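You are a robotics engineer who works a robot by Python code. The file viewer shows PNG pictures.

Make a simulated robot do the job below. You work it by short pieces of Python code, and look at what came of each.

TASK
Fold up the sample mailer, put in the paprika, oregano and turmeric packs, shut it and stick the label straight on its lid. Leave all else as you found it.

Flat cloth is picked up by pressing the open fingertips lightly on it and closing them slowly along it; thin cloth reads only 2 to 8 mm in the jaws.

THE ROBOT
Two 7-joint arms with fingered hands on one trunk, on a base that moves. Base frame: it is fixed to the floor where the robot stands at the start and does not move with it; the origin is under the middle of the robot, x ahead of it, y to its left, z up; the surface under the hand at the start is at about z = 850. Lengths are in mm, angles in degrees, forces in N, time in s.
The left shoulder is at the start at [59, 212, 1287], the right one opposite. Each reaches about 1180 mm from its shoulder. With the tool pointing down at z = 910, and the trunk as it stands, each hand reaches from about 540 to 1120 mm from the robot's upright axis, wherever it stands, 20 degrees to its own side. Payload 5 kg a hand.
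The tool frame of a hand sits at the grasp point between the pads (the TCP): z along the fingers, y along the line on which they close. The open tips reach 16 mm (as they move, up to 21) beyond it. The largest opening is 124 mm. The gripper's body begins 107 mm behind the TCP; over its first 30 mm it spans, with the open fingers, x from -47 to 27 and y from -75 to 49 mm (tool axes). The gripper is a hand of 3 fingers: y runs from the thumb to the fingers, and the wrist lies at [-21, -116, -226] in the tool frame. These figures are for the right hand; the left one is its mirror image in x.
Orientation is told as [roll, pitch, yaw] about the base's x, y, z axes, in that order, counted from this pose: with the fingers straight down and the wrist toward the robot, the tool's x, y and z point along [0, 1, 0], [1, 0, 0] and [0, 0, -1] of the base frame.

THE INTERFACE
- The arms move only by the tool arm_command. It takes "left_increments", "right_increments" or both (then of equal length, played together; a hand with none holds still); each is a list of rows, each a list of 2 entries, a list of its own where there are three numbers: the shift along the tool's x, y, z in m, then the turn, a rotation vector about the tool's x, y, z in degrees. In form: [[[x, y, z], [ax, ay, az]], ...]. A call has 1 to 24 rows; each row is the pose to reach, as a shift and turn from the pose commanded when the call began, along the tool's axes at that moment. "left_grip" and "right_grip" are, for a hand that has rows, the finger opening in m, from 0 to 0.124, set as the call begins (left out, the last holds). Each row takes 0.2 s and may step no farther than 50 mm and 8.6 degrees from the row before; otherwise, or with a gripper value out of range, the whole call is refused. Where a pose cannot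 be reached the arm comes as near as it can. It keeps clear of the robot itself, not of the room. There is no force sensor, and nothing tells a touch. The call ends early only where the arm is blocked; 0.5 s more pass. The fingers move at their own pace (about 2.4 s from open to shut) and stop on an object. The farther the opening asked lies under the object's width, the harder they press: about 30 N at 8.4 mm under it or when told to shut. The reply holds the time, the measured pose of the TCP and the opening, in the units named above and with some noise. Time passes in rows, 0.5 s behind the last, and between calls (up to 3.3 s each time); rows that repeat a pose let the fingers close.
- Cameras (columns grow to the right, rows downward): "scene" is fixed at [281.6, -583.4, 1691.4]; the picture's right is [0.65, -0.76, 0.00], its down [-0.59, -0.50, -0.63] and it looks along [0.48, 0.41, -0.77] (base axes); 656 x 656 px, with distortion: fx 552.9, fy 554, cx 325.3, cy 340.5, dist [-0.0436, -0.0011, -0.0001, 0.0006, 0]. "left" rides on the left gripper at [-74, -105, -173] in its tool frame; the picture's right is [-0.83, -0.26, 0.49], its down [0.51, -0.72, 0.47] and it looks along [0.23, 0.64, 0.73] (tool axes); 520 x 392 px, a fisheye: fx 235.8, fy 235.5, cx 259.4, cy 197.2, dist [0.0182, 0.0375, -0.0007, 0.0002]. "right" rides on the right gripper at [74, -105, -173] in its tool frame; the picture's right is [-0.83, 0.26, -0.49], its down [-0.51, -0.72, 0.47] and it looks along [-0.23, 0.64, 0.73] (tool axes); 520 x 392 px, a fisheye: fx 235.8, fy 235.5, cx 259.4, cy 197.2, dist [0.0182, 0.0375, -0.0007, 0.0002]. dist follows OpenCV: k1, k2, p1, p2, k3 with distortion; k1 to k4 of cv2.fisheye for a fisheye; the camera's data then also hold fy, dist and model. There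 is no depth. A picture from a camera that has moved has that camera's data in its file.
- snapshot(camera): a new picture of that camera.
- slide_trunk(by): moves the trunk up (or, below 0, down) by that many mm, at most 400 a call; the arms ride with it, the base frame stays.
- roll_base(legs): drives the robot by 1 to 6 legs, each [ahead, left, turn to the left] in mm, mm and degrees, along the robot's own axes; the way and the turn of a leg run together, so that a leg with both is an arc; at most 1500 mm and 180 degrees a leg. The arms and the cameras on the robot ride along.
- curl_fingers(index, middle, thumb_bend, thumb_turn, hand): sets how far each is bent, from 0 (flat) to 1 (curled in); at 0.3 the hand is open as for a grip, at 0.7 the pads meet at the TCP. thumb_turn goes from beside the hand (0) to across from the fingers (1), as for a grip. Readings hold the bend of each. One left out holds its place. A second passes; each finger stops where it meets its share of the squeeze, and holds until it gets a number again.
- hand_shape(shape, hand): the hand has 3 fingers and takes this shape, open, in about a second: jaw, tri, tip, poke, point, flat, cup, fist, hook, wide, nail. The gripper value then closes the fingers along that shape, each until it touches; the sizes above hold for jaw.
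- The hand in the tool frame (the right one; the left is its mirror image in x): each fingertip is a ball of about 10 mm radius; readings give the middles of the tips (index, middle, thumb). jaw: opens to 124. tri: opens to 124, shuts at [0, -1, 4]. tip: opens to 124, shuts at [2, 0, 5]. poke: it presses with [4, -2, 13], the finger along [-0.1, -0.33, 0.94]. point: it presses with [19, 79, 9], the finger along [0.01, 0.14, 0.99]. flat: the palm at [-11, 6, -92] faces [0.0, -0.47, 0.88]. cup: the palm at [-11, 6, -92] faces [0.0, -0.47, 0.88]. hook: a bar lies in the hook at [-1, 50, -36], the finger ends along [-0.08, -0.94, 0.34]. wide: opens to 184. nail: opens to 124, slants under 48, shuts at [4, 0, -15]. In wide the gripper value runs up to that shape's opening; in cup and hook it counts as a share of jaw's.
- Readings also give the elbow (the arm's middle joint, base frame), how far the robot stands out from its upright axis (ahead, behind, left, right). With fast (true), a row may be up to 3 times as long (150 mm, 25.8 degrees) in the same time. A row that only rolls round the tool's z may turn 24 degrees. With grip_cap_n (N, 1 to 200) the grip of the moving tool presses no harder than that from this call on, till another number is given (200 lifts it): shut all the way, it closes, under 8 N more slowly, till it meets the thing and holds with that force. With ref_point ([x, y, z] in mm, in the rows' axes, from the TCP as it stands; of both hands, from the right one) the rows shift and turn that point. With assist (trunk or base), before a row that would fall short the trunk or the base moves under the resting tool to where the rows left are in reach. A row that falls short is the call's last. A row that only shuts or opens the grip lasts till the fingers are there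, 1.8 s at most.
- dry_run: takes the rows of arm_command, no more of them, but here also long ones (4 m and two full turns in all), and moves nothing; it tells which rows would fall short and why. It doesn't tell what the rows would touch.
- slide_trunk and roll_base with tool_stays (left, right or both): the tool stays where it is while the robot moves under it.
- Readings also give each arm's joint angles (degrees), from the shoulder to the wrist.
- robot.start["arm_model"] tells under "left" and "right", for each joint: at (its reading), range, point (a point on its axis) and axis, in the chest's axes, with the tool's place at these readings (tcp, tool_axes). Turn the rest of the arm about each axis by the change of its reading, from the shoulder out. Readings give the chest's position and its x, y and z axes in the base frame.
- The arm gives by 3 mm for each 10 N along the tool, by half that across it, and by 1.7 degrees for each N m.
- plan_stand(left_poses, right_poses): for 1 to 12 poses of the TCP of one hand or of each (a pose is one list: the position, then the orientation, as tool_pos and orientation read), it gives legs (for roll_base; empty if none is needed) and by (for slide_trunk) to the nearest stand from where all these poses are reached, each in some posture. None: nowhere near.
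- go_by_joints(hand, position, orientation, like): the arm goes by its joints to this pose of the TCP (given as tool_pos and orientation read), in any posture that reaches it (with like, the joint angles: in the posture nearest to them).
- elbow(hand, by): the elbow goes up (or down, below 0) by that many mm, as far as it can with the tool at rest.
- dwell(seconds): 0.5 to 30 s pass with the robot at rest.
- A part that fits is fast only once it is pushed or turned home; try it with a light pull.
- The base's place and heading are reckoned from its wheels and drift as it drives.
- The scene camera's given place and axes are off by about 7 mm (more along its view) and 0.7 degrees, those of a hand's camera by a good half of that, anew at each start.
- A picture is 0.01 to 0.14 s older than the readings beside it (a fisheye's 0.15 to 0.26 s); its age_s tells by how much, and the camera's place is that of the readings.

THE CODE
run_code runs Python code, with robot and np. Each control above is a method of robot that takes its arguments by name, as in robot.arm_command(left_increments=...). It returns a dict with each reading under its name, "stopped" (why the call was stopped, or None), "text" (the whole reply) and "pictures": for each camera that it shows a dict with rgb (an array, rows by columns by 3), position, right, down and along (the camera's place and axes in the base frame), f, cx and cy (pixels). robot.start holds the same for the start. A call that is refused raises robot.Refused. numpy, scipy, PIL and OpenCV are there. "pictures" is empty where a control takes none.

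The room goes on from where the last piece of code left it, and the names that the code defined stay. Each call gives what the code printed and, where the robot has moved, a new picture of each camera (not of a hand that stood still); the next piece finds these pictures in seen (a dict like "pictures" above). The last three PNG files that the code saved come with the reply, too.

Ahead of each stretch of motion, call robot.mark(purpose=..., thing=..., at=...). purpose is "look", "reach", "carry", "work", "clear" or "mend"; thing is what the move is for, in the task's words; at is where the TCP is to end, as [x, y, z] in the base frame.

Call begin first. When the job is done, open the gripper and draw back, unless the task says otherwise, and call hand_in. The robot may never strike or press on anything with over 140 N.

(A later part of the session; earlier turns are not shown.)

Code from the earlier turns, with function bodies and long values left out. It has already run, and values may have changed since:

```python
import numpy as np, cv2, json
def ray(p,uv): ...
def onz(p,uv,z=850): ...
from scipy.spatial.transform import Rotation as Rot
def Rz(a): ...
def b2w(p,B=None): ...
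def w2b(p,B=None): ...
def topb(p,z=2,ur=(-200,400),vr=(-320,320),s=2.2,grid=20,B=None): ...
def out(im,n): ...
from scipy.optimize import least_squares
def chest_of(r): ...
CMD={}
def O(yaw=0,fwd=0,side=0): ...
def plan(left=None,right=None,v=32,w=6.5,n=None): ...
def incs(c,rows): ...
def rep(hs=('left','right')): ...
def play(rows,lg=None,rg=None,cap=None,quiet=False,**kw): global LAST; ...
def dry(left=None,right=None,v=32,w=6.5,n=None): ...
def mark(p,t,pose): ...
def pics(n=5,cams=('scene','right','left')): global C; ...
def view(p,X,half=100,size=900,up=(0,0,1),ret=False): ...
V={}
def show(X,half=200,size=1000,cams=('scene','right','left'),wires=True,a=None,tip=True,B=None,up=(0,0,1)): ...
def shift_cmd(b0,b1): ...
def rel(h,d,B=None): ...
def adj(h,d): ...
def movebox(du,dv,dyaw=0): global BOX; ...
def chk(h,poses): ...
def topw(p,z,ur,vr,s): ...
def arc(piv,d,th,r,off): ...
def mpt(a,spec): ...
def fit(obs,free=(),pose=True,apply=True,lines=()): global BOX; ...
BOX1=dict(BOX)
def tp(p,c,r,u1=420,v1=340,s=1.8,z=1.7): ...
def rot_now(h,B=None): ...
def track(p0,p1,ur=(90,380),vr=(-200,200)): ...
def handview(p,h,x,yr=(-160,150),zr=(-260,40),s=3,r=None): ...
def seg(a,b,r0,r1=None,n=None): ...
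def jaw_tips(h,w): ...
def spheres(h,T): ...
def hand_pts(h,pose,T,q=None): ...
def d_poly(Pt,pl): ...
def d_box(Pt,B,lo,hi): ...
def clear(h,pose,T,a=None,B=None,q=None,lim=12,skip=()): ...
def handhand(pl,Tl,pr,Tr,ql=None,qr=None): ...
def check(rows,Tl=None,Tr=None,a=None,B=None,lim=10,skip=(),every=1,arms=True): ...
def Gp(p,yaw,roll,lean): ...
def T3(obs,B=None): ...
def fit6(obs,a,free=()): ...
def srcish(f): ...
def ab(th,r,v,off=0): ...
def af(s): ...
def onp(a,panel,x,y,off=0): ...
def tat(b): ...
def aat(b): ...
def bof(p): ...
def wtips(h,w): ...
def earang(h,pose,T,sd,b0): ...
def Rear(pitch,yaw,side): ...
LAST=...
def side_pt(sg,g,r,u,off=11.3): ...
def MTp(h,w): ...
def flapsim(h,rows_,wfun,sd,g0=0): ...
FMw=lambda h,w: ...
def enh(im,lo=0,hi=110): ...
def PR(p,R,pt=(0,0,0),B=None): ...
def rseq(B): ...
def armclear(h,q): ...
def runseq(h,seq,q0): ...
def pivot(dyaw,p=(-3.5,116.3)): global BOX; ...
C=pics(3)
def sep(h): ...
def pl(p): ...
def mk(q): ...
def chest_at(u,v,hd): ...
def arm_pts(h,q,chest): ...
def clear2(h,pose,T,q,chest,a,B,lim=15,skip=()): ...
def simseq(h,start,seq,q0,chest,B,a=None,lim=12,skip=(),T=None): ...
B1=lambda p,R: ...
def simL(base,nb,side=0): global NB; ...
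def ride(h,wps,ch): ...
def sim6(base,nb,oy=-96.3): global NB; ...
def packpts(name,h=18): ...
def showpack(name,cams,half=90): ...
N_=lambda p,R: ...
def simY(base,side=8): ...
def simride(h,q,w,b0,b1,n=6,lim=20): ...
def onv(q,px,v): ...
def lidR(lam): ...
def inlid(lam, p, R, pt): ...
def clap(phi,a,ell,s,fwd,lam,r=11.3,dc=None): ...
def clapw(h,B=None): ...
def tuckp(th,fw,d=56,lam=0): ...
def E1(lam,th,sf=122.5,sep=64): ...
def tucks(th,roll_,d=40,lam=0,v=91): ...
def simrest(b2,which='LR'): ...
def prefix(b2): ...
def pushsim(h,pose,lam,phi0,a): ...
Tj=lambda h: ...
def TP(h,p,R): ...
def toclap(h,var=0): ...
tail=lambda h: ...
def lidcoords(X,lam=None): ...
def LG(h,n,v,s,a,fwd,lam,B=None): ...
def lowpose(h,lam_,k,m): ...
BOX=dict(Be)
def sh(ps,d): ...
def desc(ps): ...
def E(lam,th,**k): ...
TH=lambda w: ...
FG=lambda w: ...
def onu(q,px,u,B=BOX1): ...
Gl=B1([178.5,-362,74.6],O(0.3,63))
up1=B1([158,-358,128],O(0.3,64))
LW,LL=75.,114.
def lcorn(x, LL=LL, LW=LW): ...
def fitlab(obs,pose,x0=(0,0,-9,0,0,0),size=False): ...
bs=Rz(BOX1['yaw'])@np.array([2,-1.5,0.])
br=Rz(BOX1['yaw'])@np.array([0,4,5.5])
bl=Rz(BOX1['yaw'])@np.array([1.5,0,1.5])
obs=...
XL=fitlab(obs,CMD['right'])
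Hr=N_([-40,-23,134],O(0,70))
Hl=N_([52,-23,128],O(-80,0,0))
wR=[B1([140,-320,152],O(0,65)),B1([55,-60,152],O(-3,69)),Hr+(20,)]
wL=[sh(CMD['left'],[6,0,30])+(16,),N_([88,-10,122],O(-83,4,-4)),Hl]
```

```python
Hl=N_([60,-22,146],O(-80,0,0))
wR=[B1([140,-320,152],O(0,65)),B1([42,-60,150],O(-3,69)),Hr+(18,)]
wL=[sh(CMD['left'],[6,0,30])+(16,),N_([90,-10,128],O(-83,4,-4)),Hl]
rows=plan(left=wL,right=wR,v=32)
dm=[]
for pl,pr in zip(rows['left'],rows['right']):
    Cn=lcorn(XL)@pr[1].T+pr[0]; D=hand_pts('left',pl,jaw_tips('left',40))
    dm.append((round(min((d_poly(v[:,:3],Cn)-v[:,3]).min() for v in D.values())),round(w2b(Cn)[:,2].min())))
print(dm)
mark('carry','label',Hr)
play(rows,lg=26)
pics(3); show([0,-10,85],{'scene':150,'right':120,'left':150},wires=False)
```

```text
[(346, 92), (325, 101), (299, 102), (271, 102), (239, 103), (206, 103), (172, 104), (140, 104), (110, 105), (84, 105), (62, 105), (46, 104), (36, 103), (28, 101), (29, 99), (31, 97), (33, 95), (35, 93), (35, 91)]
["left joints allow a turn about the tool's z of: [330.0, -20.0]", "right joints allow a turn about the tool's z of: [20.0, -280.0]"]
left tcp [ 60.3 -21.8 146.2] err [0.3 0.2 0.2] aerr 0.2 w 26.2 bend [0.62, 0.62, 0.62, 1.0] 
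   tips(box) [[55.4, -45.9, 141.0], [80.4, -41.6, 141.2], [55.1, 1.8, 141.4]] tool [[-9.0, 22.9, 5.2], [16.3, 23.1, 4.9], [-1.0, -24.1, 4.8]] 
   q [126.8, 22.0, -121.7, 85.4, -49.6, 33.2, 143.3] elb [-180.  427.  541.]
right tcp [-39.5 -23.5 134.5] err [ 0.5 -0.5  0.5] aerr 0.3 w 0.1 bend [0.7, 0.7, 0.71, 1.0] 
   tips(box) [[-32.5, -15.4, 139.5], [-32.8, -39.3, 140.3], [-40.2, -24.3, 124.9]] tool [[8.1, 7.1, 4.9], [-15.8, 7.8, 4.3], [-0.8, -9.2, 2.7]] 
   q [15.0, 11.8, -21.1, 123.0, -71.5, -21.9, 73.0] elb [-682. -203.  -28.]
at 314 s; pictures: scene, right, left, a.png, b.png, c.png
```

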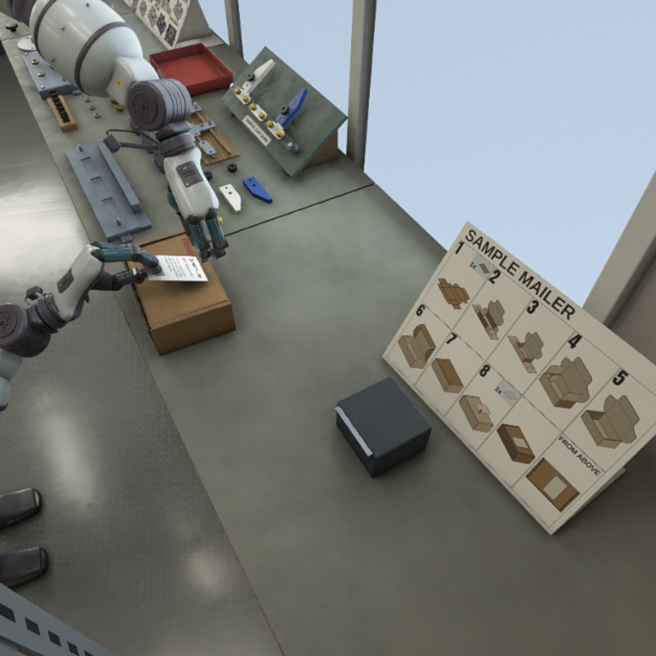

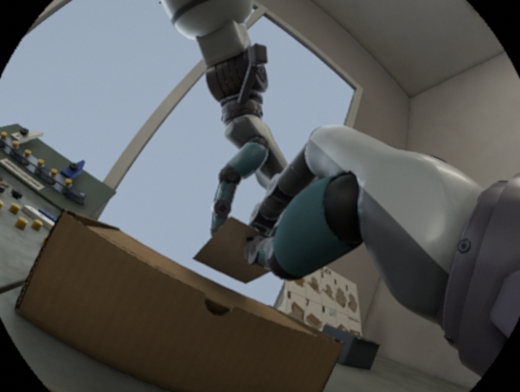

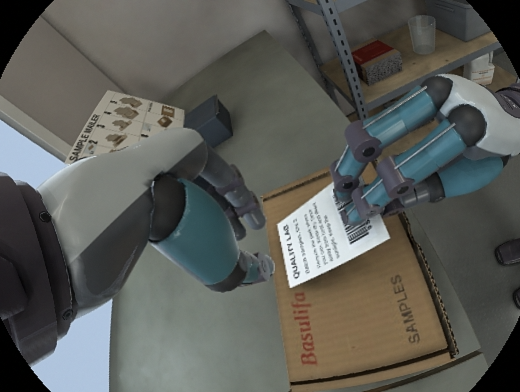

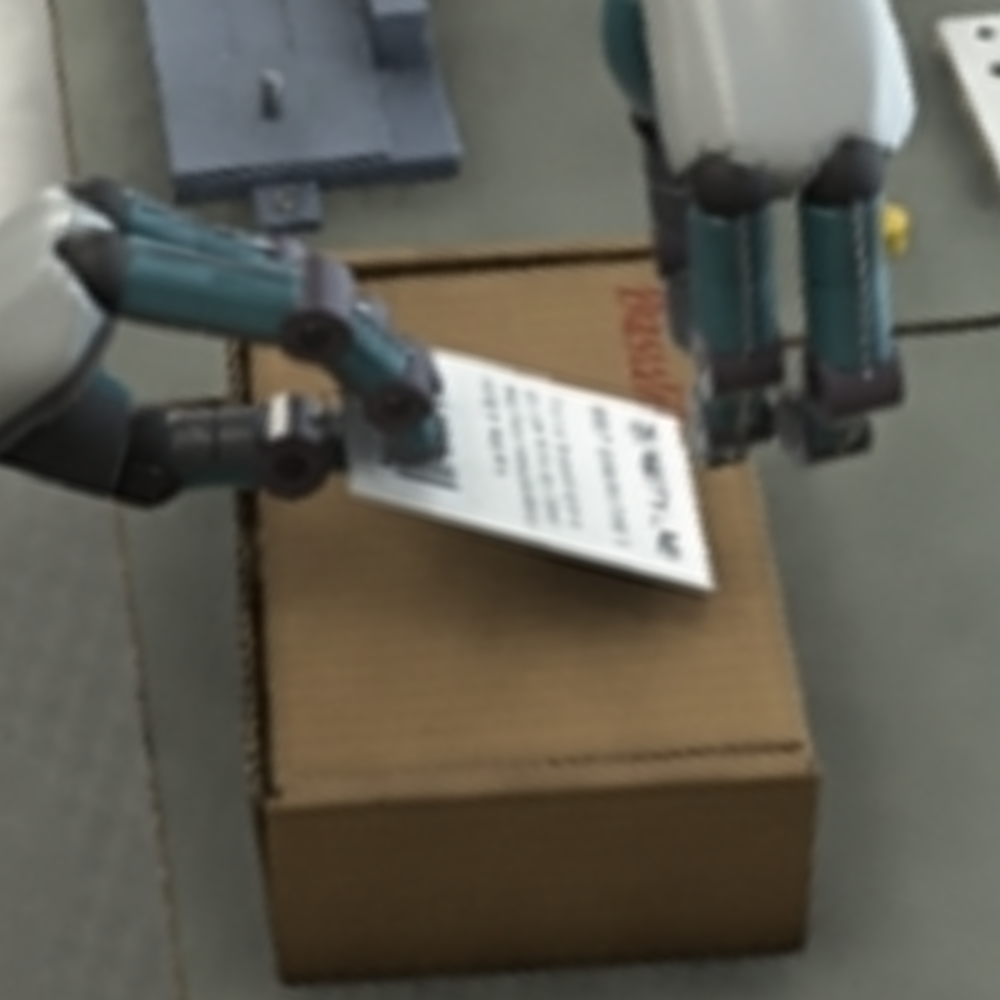

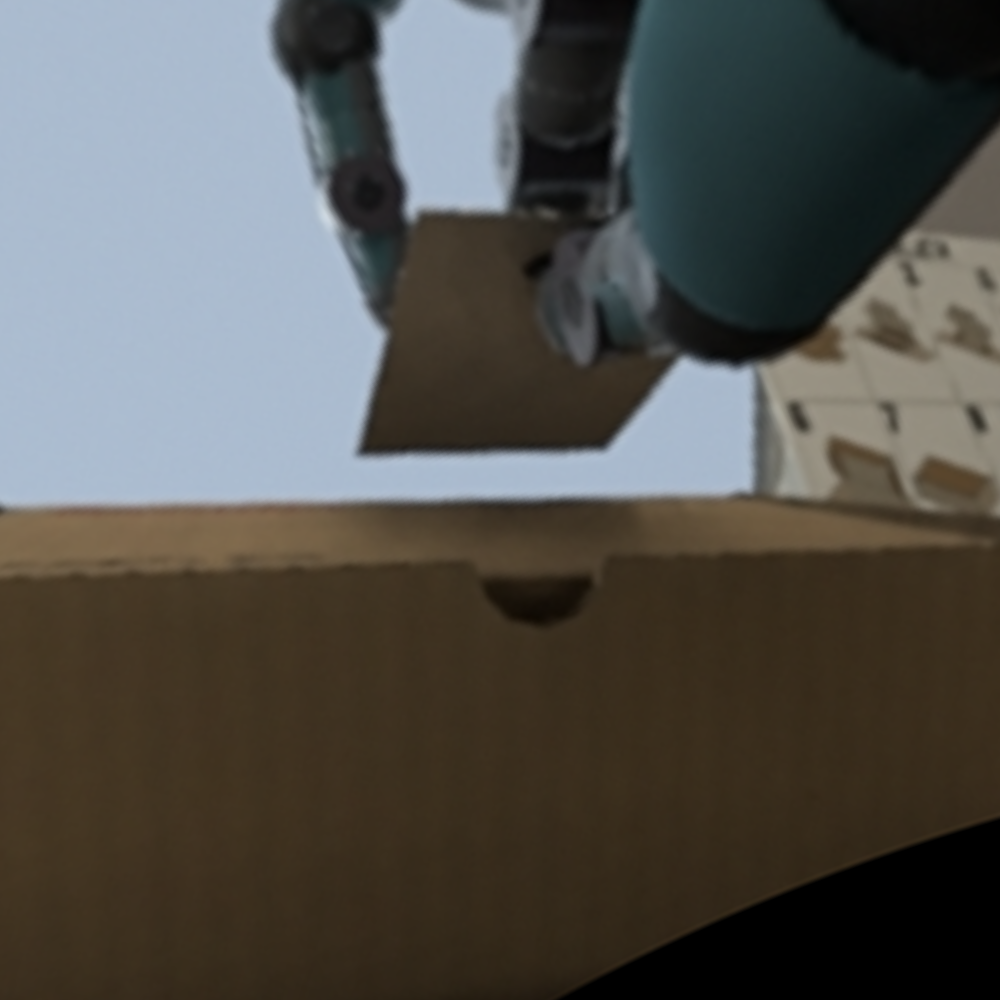

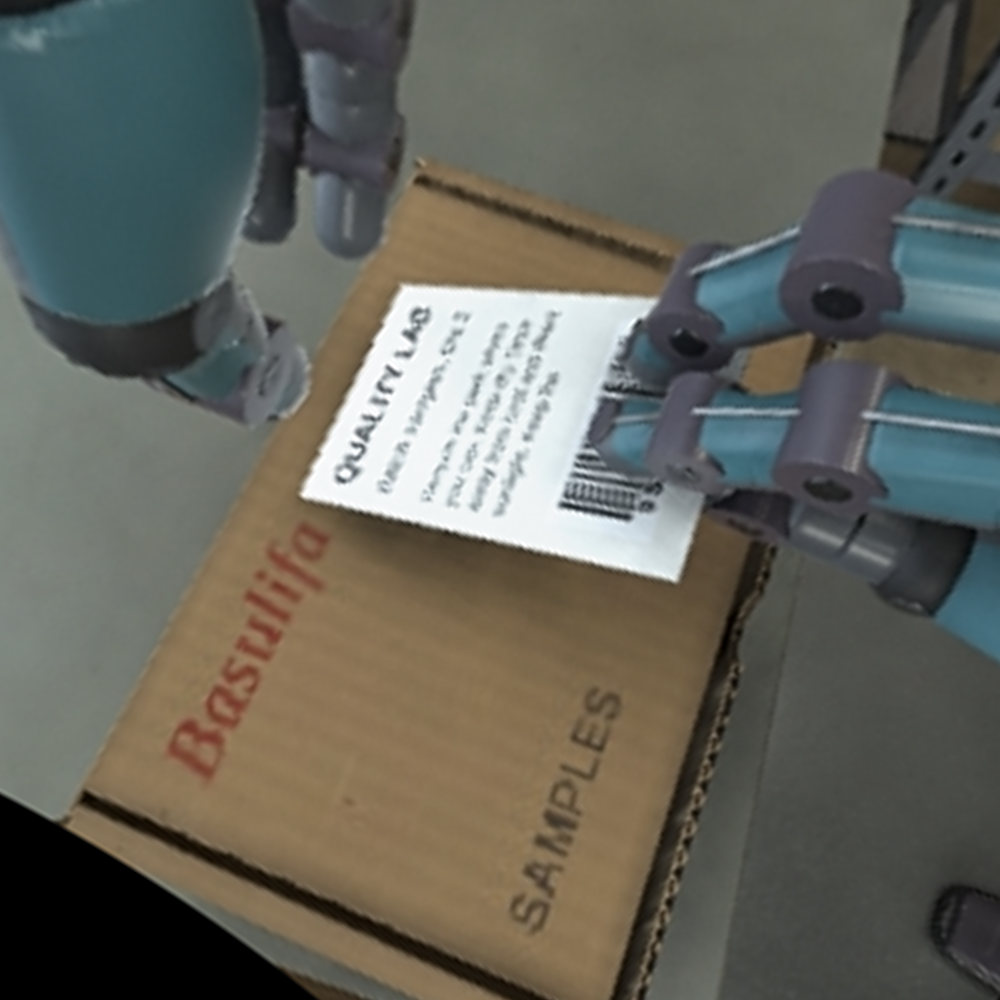

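```python
z3=np.zeros(3)
obs=[(V['scene'],(433,347),0,z3),(V['scene'],(347,492),1,z3),(V['scene'],(714,590),2,z3),(V['scene'],(681,412),3,z3)]
obl=[(V['left'],(300,496),3,z3),(V['left'],(402,285),2,z3),(V['left'],(680,582),0,z3)]
obr=[(V['right'],(418,211),0,z3),(V['right'],(358,456),3,z3),(V['right'],(606,447),2,z3)]
for o in (obs+obl,obs+obl+obr):
    x=fitlab(o,CMD['right'],XL); print(w2b(lcorn(x)@CMD['right'][1].T+CMD['right'][0]).round(1).tolist())
print('model',w2b(lcorn(XL)@CMD['right'][1].T+CMD['right'][0]).round(1).tolist())
for k,pts in (('scene',[(714,590),(681,412)]),('left',[(402,285),(300,496)])):
    for hh in (89,92): print(k,hh,[w2b(onz(V[k],p,851+hh)).round(1).tolist() for p in pts])
for k,pts in (('scene',[(272,810),(820,770)]),('left',[(421,160),(62,822)])):
    print(k,[w2b(onz(V[k],p,851+79)).round(1).tolist() for p in pts])
for k,n in (('scene','a'),('left','b')): out(topb(C[k],77.5,(-110,110),(-150,150),3.3,20,BOX),n+'.png')
```

```text
[-2.8  4.5 -4.6  6.4 -0.5  1.2] [25.7  4.3  4.1  6.   5.3  3.   9.6]
[[-42.2, 11.7, 140.4], [-43.4, -63.3, 139.2], [58.7, -64.1, 88.4], [59.9, 10.9, 89.7]]
[-1.   5.  -5.6  4.9 -0.4  0.6] [27.3  3.9  1.9  3.1  6.6  4.7  8.5  3.5  4.9  6.4]
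[[-43.2, 13.5, 140.9], [-43.9, -61.5, 140.3], [59.5, -62.1, 92.3], [60.2, 12.9, 92.9]]
model [[-52.6, 14.1, 133.9], [-52.0, -60.9, 135.2], [53.6, -60.8, 92.4], [53.0, 14.2, 91.0]]
scene 89 [[58.1, -59.0, 89.0], [58.6, 20.1, 89.0]]
scene 92 [[57.5, -62.1, 92.0], [58.1, 16.7, 92.0]]
left 89 [[56.5, -66.2, 89.0], [54.6, 12.1, 89.0]]
left 92 [[55.4, -64.4, 92.0], [53.5, 12.9, 92.0]]
scene [[-74.0, -124.8, 79.0], [79.6, -123.7, 79.0]]
left [[75.7, -123.5, 79.0], [76.0, 117.4, 79.0]]
at 314 s; pictures: a.png, b.png
```

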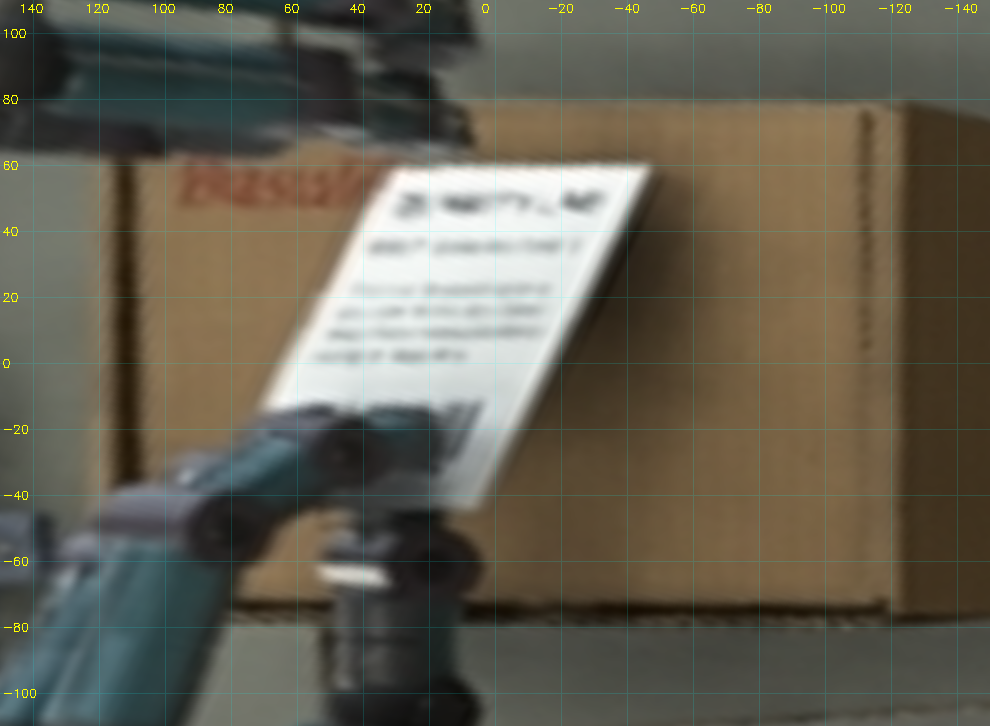

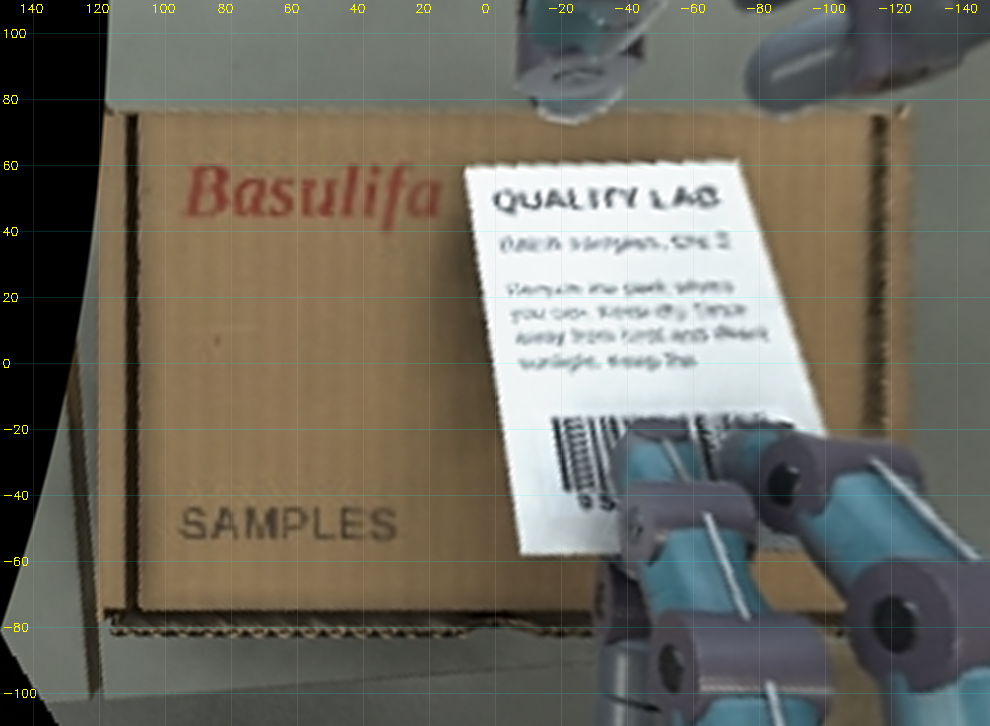

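```python
Ra=N_([-36.5,-22.5,120.2],O(-0.3,70)); Rb_=N_([-40.2,-22.5,109.5],O(-0.3,70))
Lp=N_([56,-24,93.2],O(-80,0,0))
rr=plan(right=[Ra,Rb_],n=6)['right']; rr+= [Rb_]*2
ll=plan(left=[N_([57,-24,106],O(-80,0,0))+(10,),Lp+(5,)],n=8)['left']
print([w2b(p[0]).round(0).tolist() for p in rr],[w2b(p[0]).round(0).tolist() for p in ll])
mark('carry','label',Rb_)
play({'left':ll,'right':rr})
pics(3); show([0,-10,85],{'scene':150,'right':120,'left':130},wires=False)
```

```text
[[-38.0, -23.0, 130.0], [-37.0, -23.0, 126.0], [-37.0, -23.0, 122.0], [-37.0, -22.0, 117.0], [-38.0, -22.0, 113.0], [-40.0, -22.0, 110.0], [-40.0, -22.0, 110.0], [-40.0, -22.0, 110.0]] [[59.0, -23.0, 137.0], [59.0, -23.0, 128.0], [58.0, -23.0, 119.0], [57.0, -24.0, 111.0], [57.0, -24.0, 105.0], [57.0, -24.0, 100.0], [56.0, -24.0, 96.0], [56.0, -24.0, 93.0]]
["left joints allow a turn about the tool's z of: [330.0, -20.0]", "right joints allow a turn about the tool's z of: [30.0, -280.0]"]
left tcp [ 56.1 -24.4  98.2] err [ 0.1 -0.4  5. ] aerr 0.1 w 27.1 bend [0.62, 0.62, 0.61, 1.0] 
   tips(box) [[51.9, -47.8, 92.8], [76.2, -44.3, 93.3], [53.3, -1.0, 95.1]] tool [[-8.2, 22.4, 5.4], [16.3, 23.1, 4.9], [1.4, -23.5, 3.1]] 
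   q [123.5, 21.0, -123.0, 84.7, -50.8, 30.0, 142.6] elb [-171.  420.  513.]
right tcp [-39.8 -22.7 107.2] err [ 0.4 -0.2 -2.3] aerr 0.3 w 0.1 bend [0.7, 0.7, 0.71, 1.0] 
   tips(box) [[-32.7, -14.7, 112.2], [-31.6, -38.4, 113.3], [-40.4, -23.5, 97.6]] tool [[8.1, 7.1, 4.9], [-15.6, 8.6, 5.6], [-0.8, -9.2, 2.7]] 
   q [14.6, 12.8, -22.3, 120.3, -81.1, -23.0, 83.2] elb [-686. -215.  -27.]
at 316 s; pictures: scene, right, left, a.png, b.png, c.png
```

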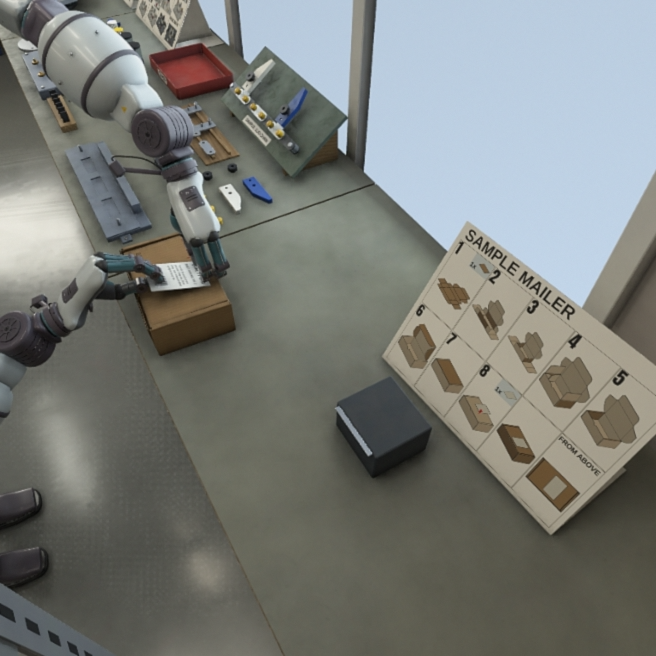

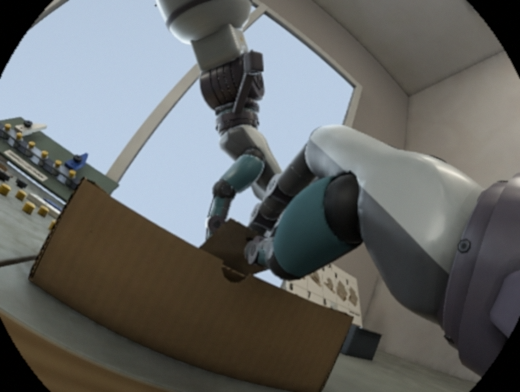

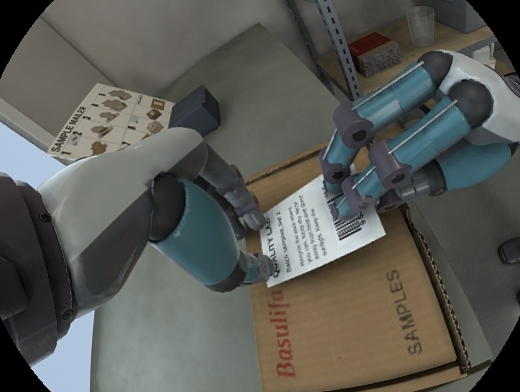

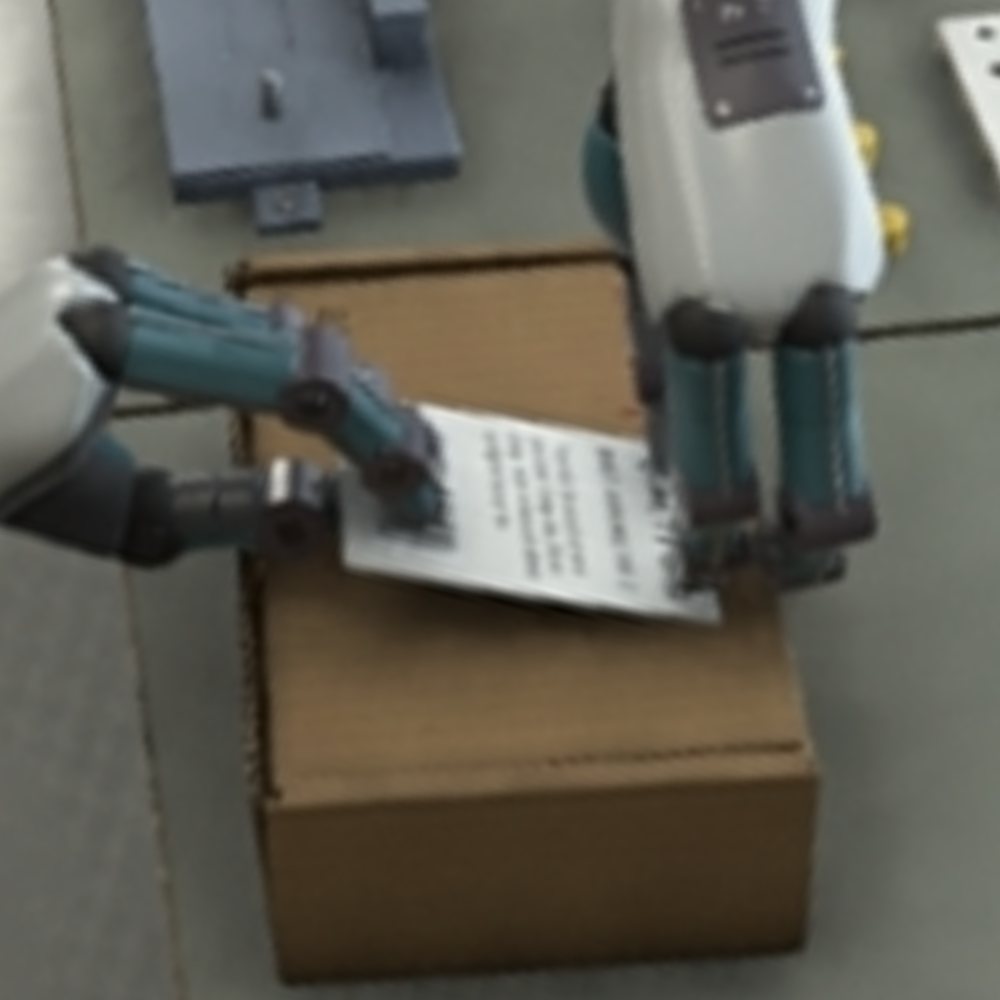

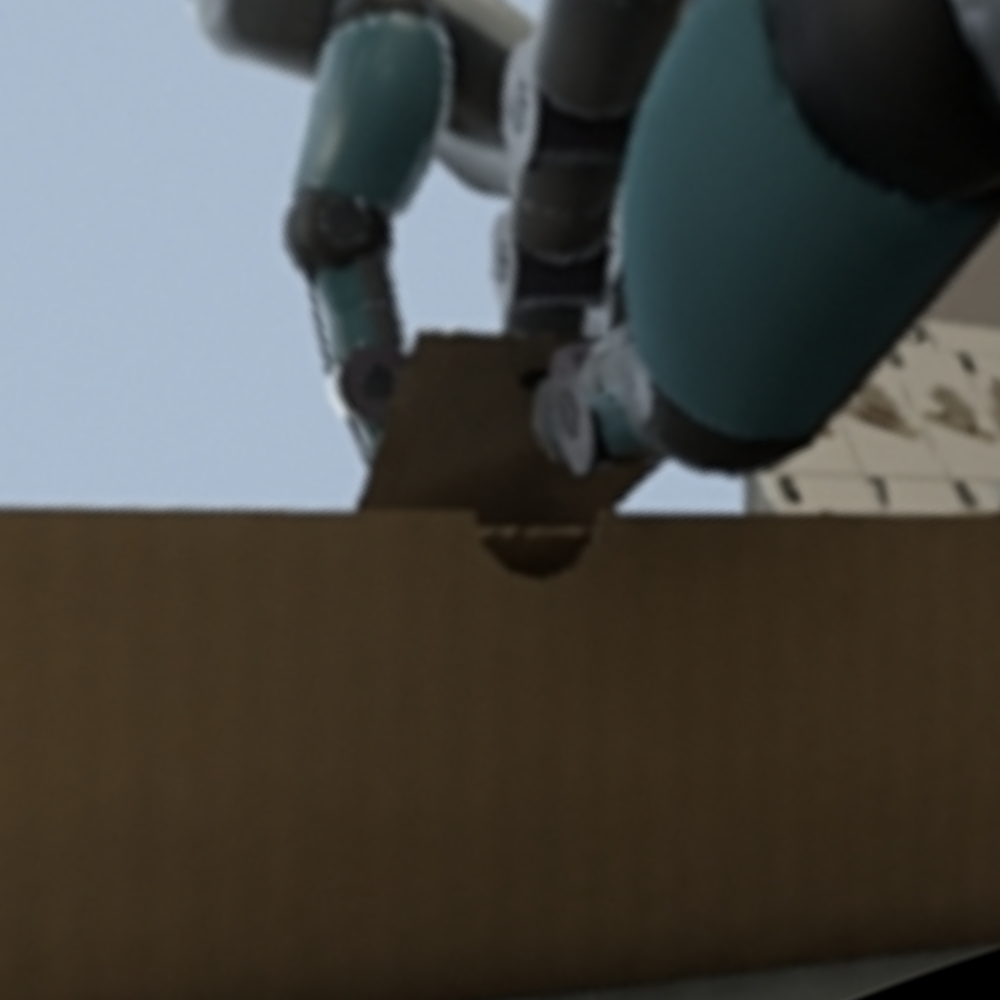

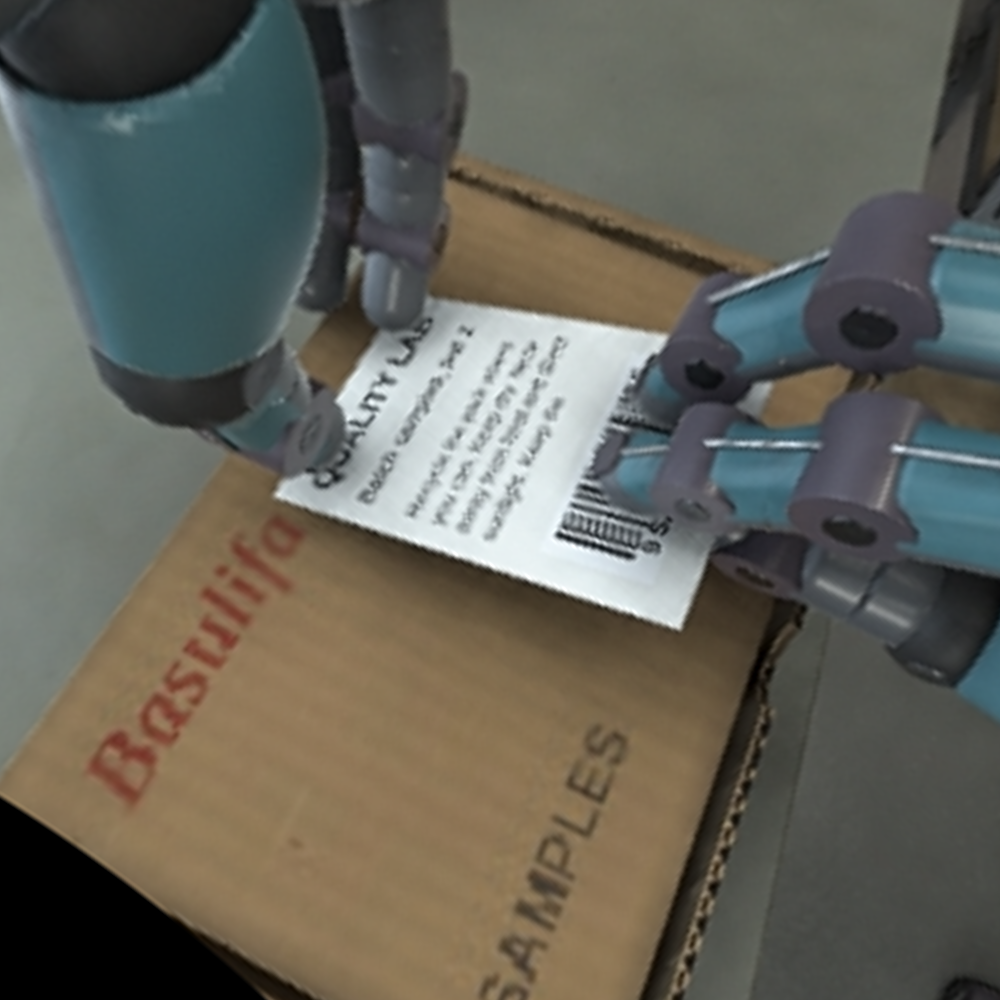

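```python
Ro=N_([-98,-22.5,114],O(-0.3,68))
rr=[N_([-40.2,-22.5,110.5],O(-0.3,70))]+plan(right=[N_([-62,-22.5,111.5],O(-0.3,70))+(9,),Ro],v=18)['right']
mark('clear','label',Ro)
play({'right':rr},rg=12)
rep(['left'])
pics(3); show([0,-10,80],{'scene':150,'right':120,'left':130},wires=False)
```

```text
["right joints allow a turn about the tool's z of: [20.0, -280.0]"]
right tcp [-98.4 -22.9 113.1] err [-0.4 -0.4 -0.9] aerr 0.2 w 13.6 bend [0.67, 0.66, 0.65, 1.0] 
   tips(box) [[-88.6, -15.2, 125.3], [-87.8, -39.0, 125.9], [-102.5, -22.7, 96.1]] tool [[7.8, 14.9, 4.5], [-16.0, 15.9, 5.1], [0.1, -17.3, 2.6]] 
   q [8.4, 15.3, -23.5, 127.7, -77.0, -25.7, 77.9] elb [-740. -230.  -22.]
left tcp [ 54.4 -24.7  93.6] err [-1.6 -0.7  0.4] aerr 0.1 w 26.4 bend [0.62, 0.62, 0.61, 1.0] 
   tips(box) [[50.2, -48.2, 88.2], [74.4, -44.6, 88.7], [48.6, -1.9, 90.2]] tool [[-8.2, 22.4, 5.4], [16.3, 23.1, 4.9], [-1.7, -23.4, 3.4]] 
   q [123.4, 21.1, -122.9, 84.7, -50.8, 29.8, 142.5] elb [-171.  421.  516.]
at 318 s; pictures: scene, right, left, a.png, b.png, c.png
```

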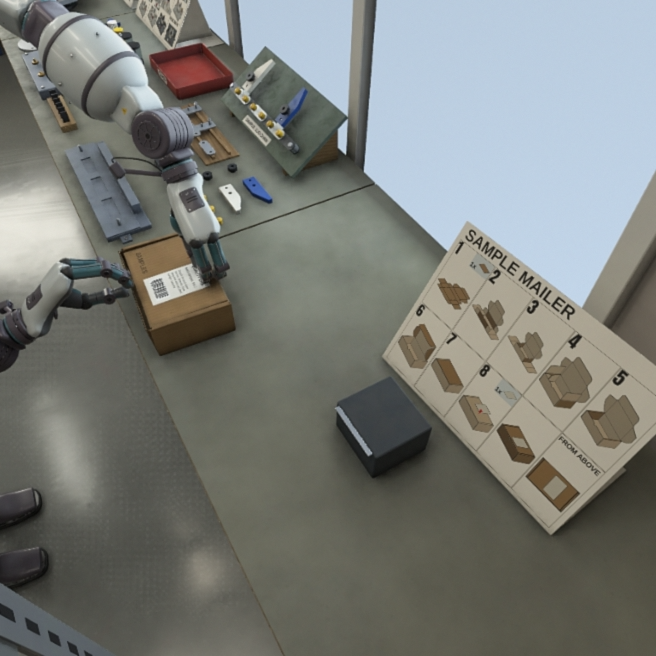

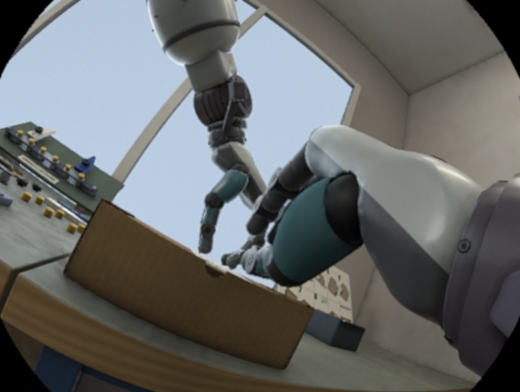

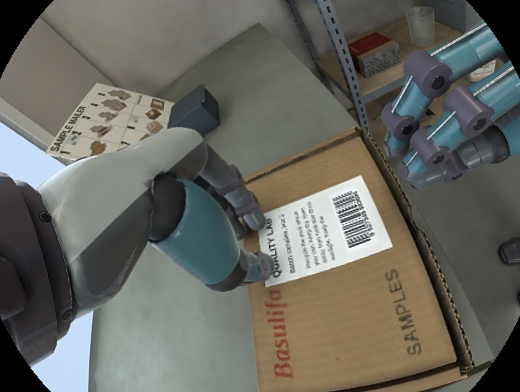

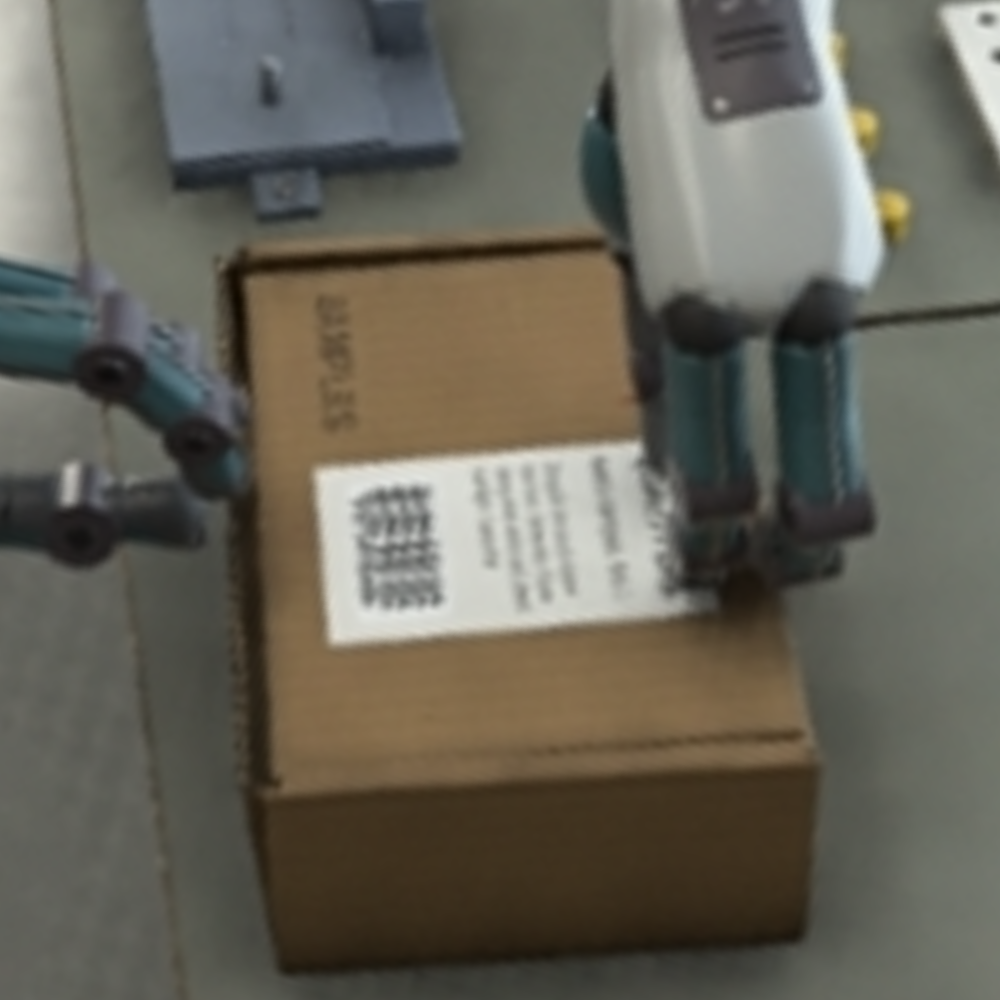

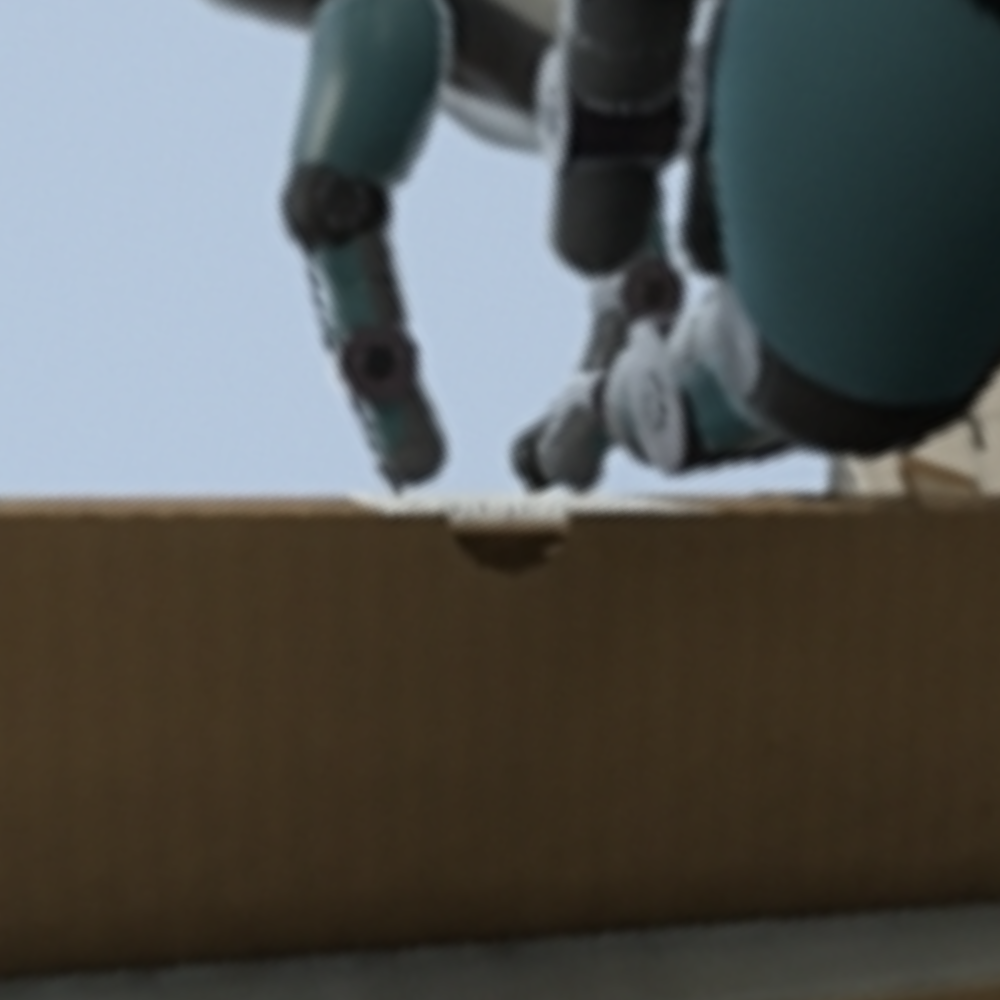

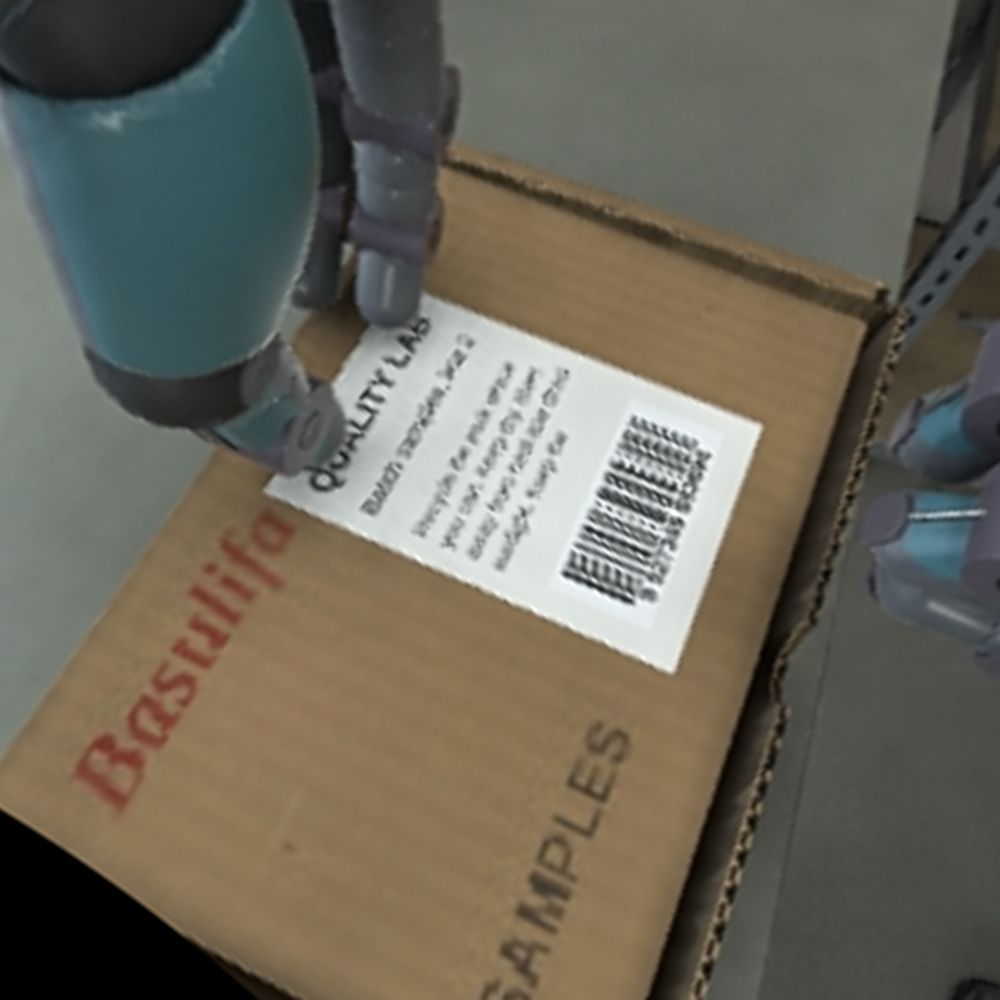

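```python
pics(5)
for k,n in (('scene','a'),('left','b')): out(topb(C[k],77,(-110,110),(-150,150),3.3,20,BOX),n+'.png')
vv=view(C['scene'],b2w([-70,-110,50]),70,1000); out(enh(vv['rgb'],0,150),'c.png')
```

```text
at 318 s; pictures: a.png, b.png, c.png
```

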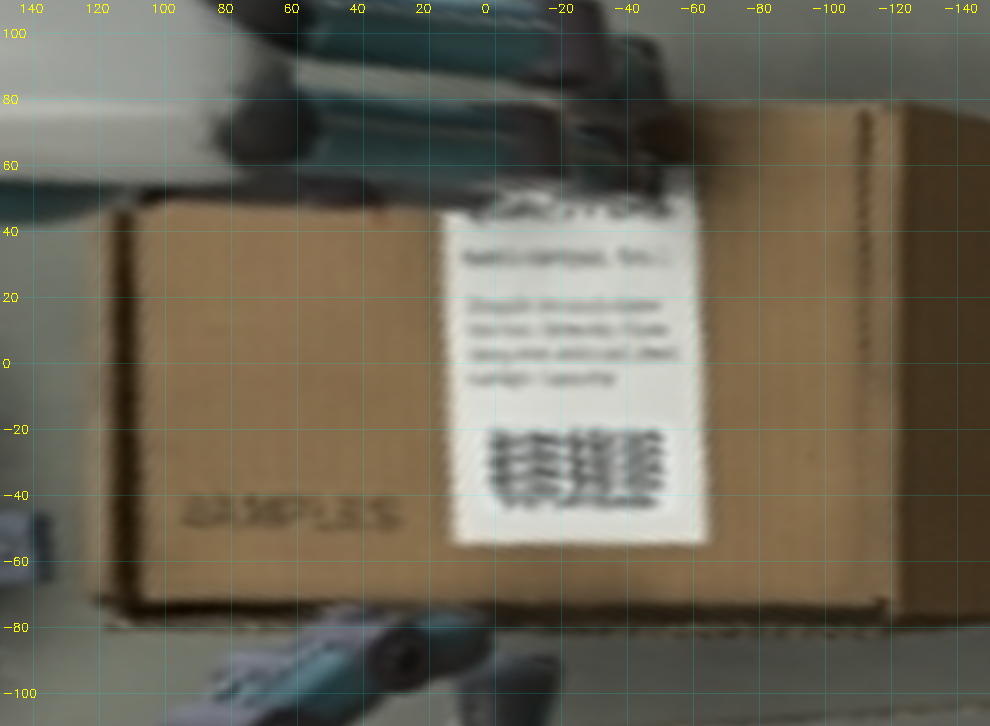

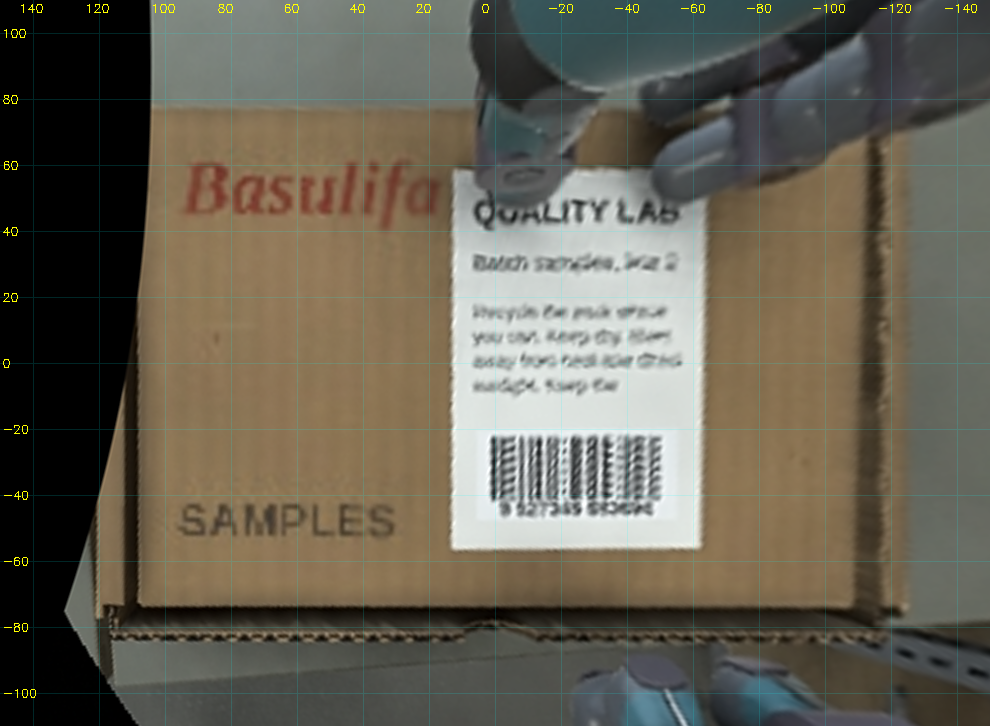

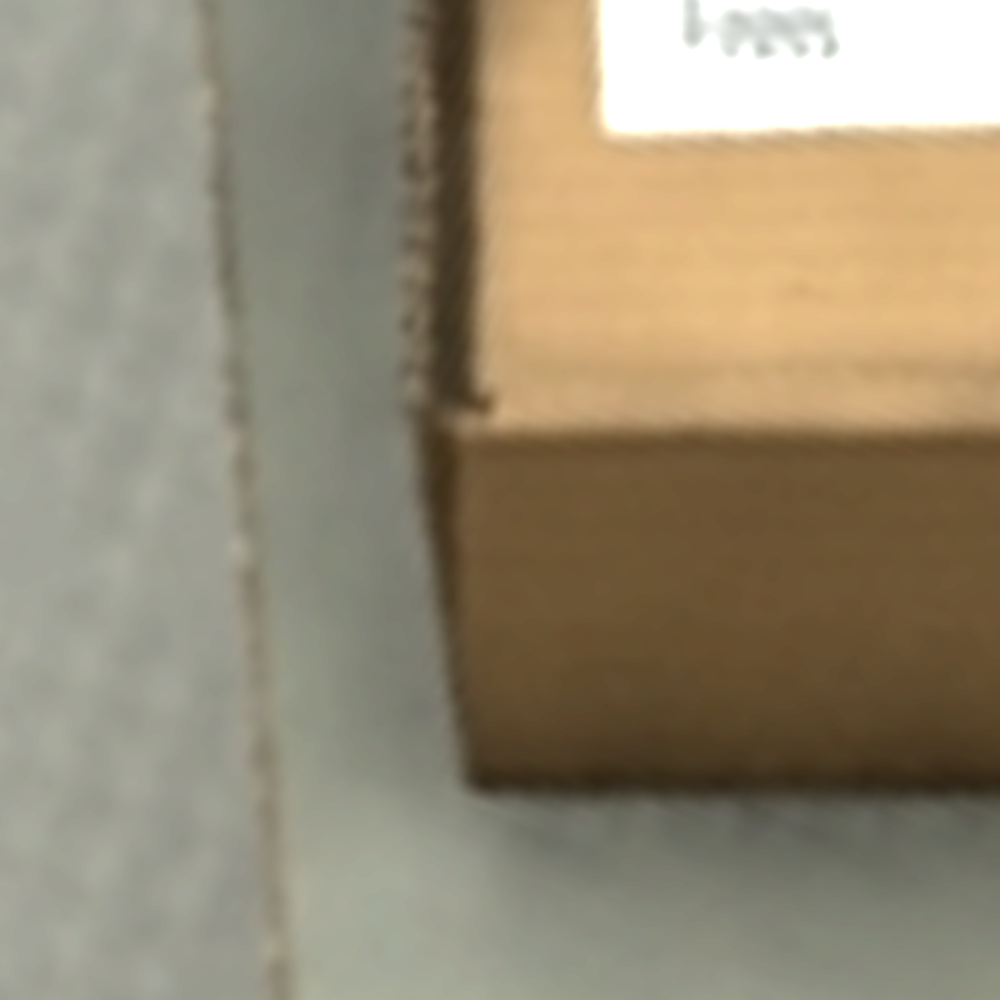

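```python
Rs=N_([-98.5,-29,55],O(0,66))
wR=[N_([-108,-26,92],O(0,67)),N_([-106,-29,60],O(0,66)),Rs+(5,)]
print(clear('right',Rs,jaw_tips('right',12),lim=20))
rr=plan(right=wR,v=22)['right']; n=len(rr)
L0=N_([55.5,-24,90.3],O(-80,-1.5,0))
ll=[N_([55.5,-24,91.7],O(-80,-0.7,0))]+[L0]*(n-1)+[sh(L0,[-5,0,-0.2]),sh(L0,[-11,0,-0.4])]
rr+=[Rs]*2
a={'left_increments':incs(CMD['left'],ll),'right_increments':incs(CMD['right'],rr)}
print(n,robot.dry_run(**a)['text'].split('\n')[0])
Cold=dict(C)
mark('work','label',N_([-42,-24,87],O(-80,-1.5,0)))
play({'left':ll,'right':rr})
pics(4)
for k,n_ in (('scene','a'),('left','b')): out(topb(C[k],77,(-110,110),(-150,150),3.3,20,BOX),n_+'.png')
```

```text
[(-1, 'index_tip', 'front'), (-1, 'middle_tip', 'front'), (2, 'index', 'front'), (2, 'middle', 'front'), (3, 'index_tip', 'tuck'), (3, 'middle_tip', 'tuck'), (6, 'index', 'lid'), (6, 'index', 'tuck'), (6, 'index_tip', 'lid'), (6, 'middle_tip', 'lid'), (7, 'middle', 'lid'), (7, 'middle', 'tuck'), (13, 'thumb_tip', 'front'), (15, 'thumb_tip', 'tuck')]
5 every row is in reach
["left joints allow a turn about the tool's z of: [330.0, -20.0]", "right joints allow a turn about the tool's z of: [30.0, -270.0]"]
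left tcp [ 44.1 -23.9  94.7] err [-0.4  0.1  4.8] aerr 0.8 w 26.8 bend [0.62, 0.62, 0.61, 1.0] 
   tips(box) [[38.6, -47.3, 88.8], [64.3, -43.7, 89.5], [40.0, -0.3, 92.8]] tool [[-9.6, 22.1, 5.6], [16.3, 23.1, 4.9], [0.2, -23.9, 2.2]] 
   q [124.7, 20.7, -124.6, 86.4, -51.6, 28.7, 144.6] elb [-173.  418.  523.]
right tcp [-104.4  -29.2   60.1] err [-5.9 -0.2  5.1] aerr 0.9 w 11.0 bend [0.63, 0.66, 0.67, 1.0] 
   tips(box) [[-91.8, -20.1, 74.3], [-93.4, -45.3, 72.6], [-107.9, -29.1, 43.1]] tool [[9.2, 17.9, 6.0], [-16.0, 15.9, 5.1], [0.0, -17.0, 3.4]] 
   q [6.1, 15.1, -22.4, 122.5, -90.0, -23.7, 92.3] elb [-757. -223.  -15.]
at 320 s; pictures: scene, right, left, a.png, b.png
```

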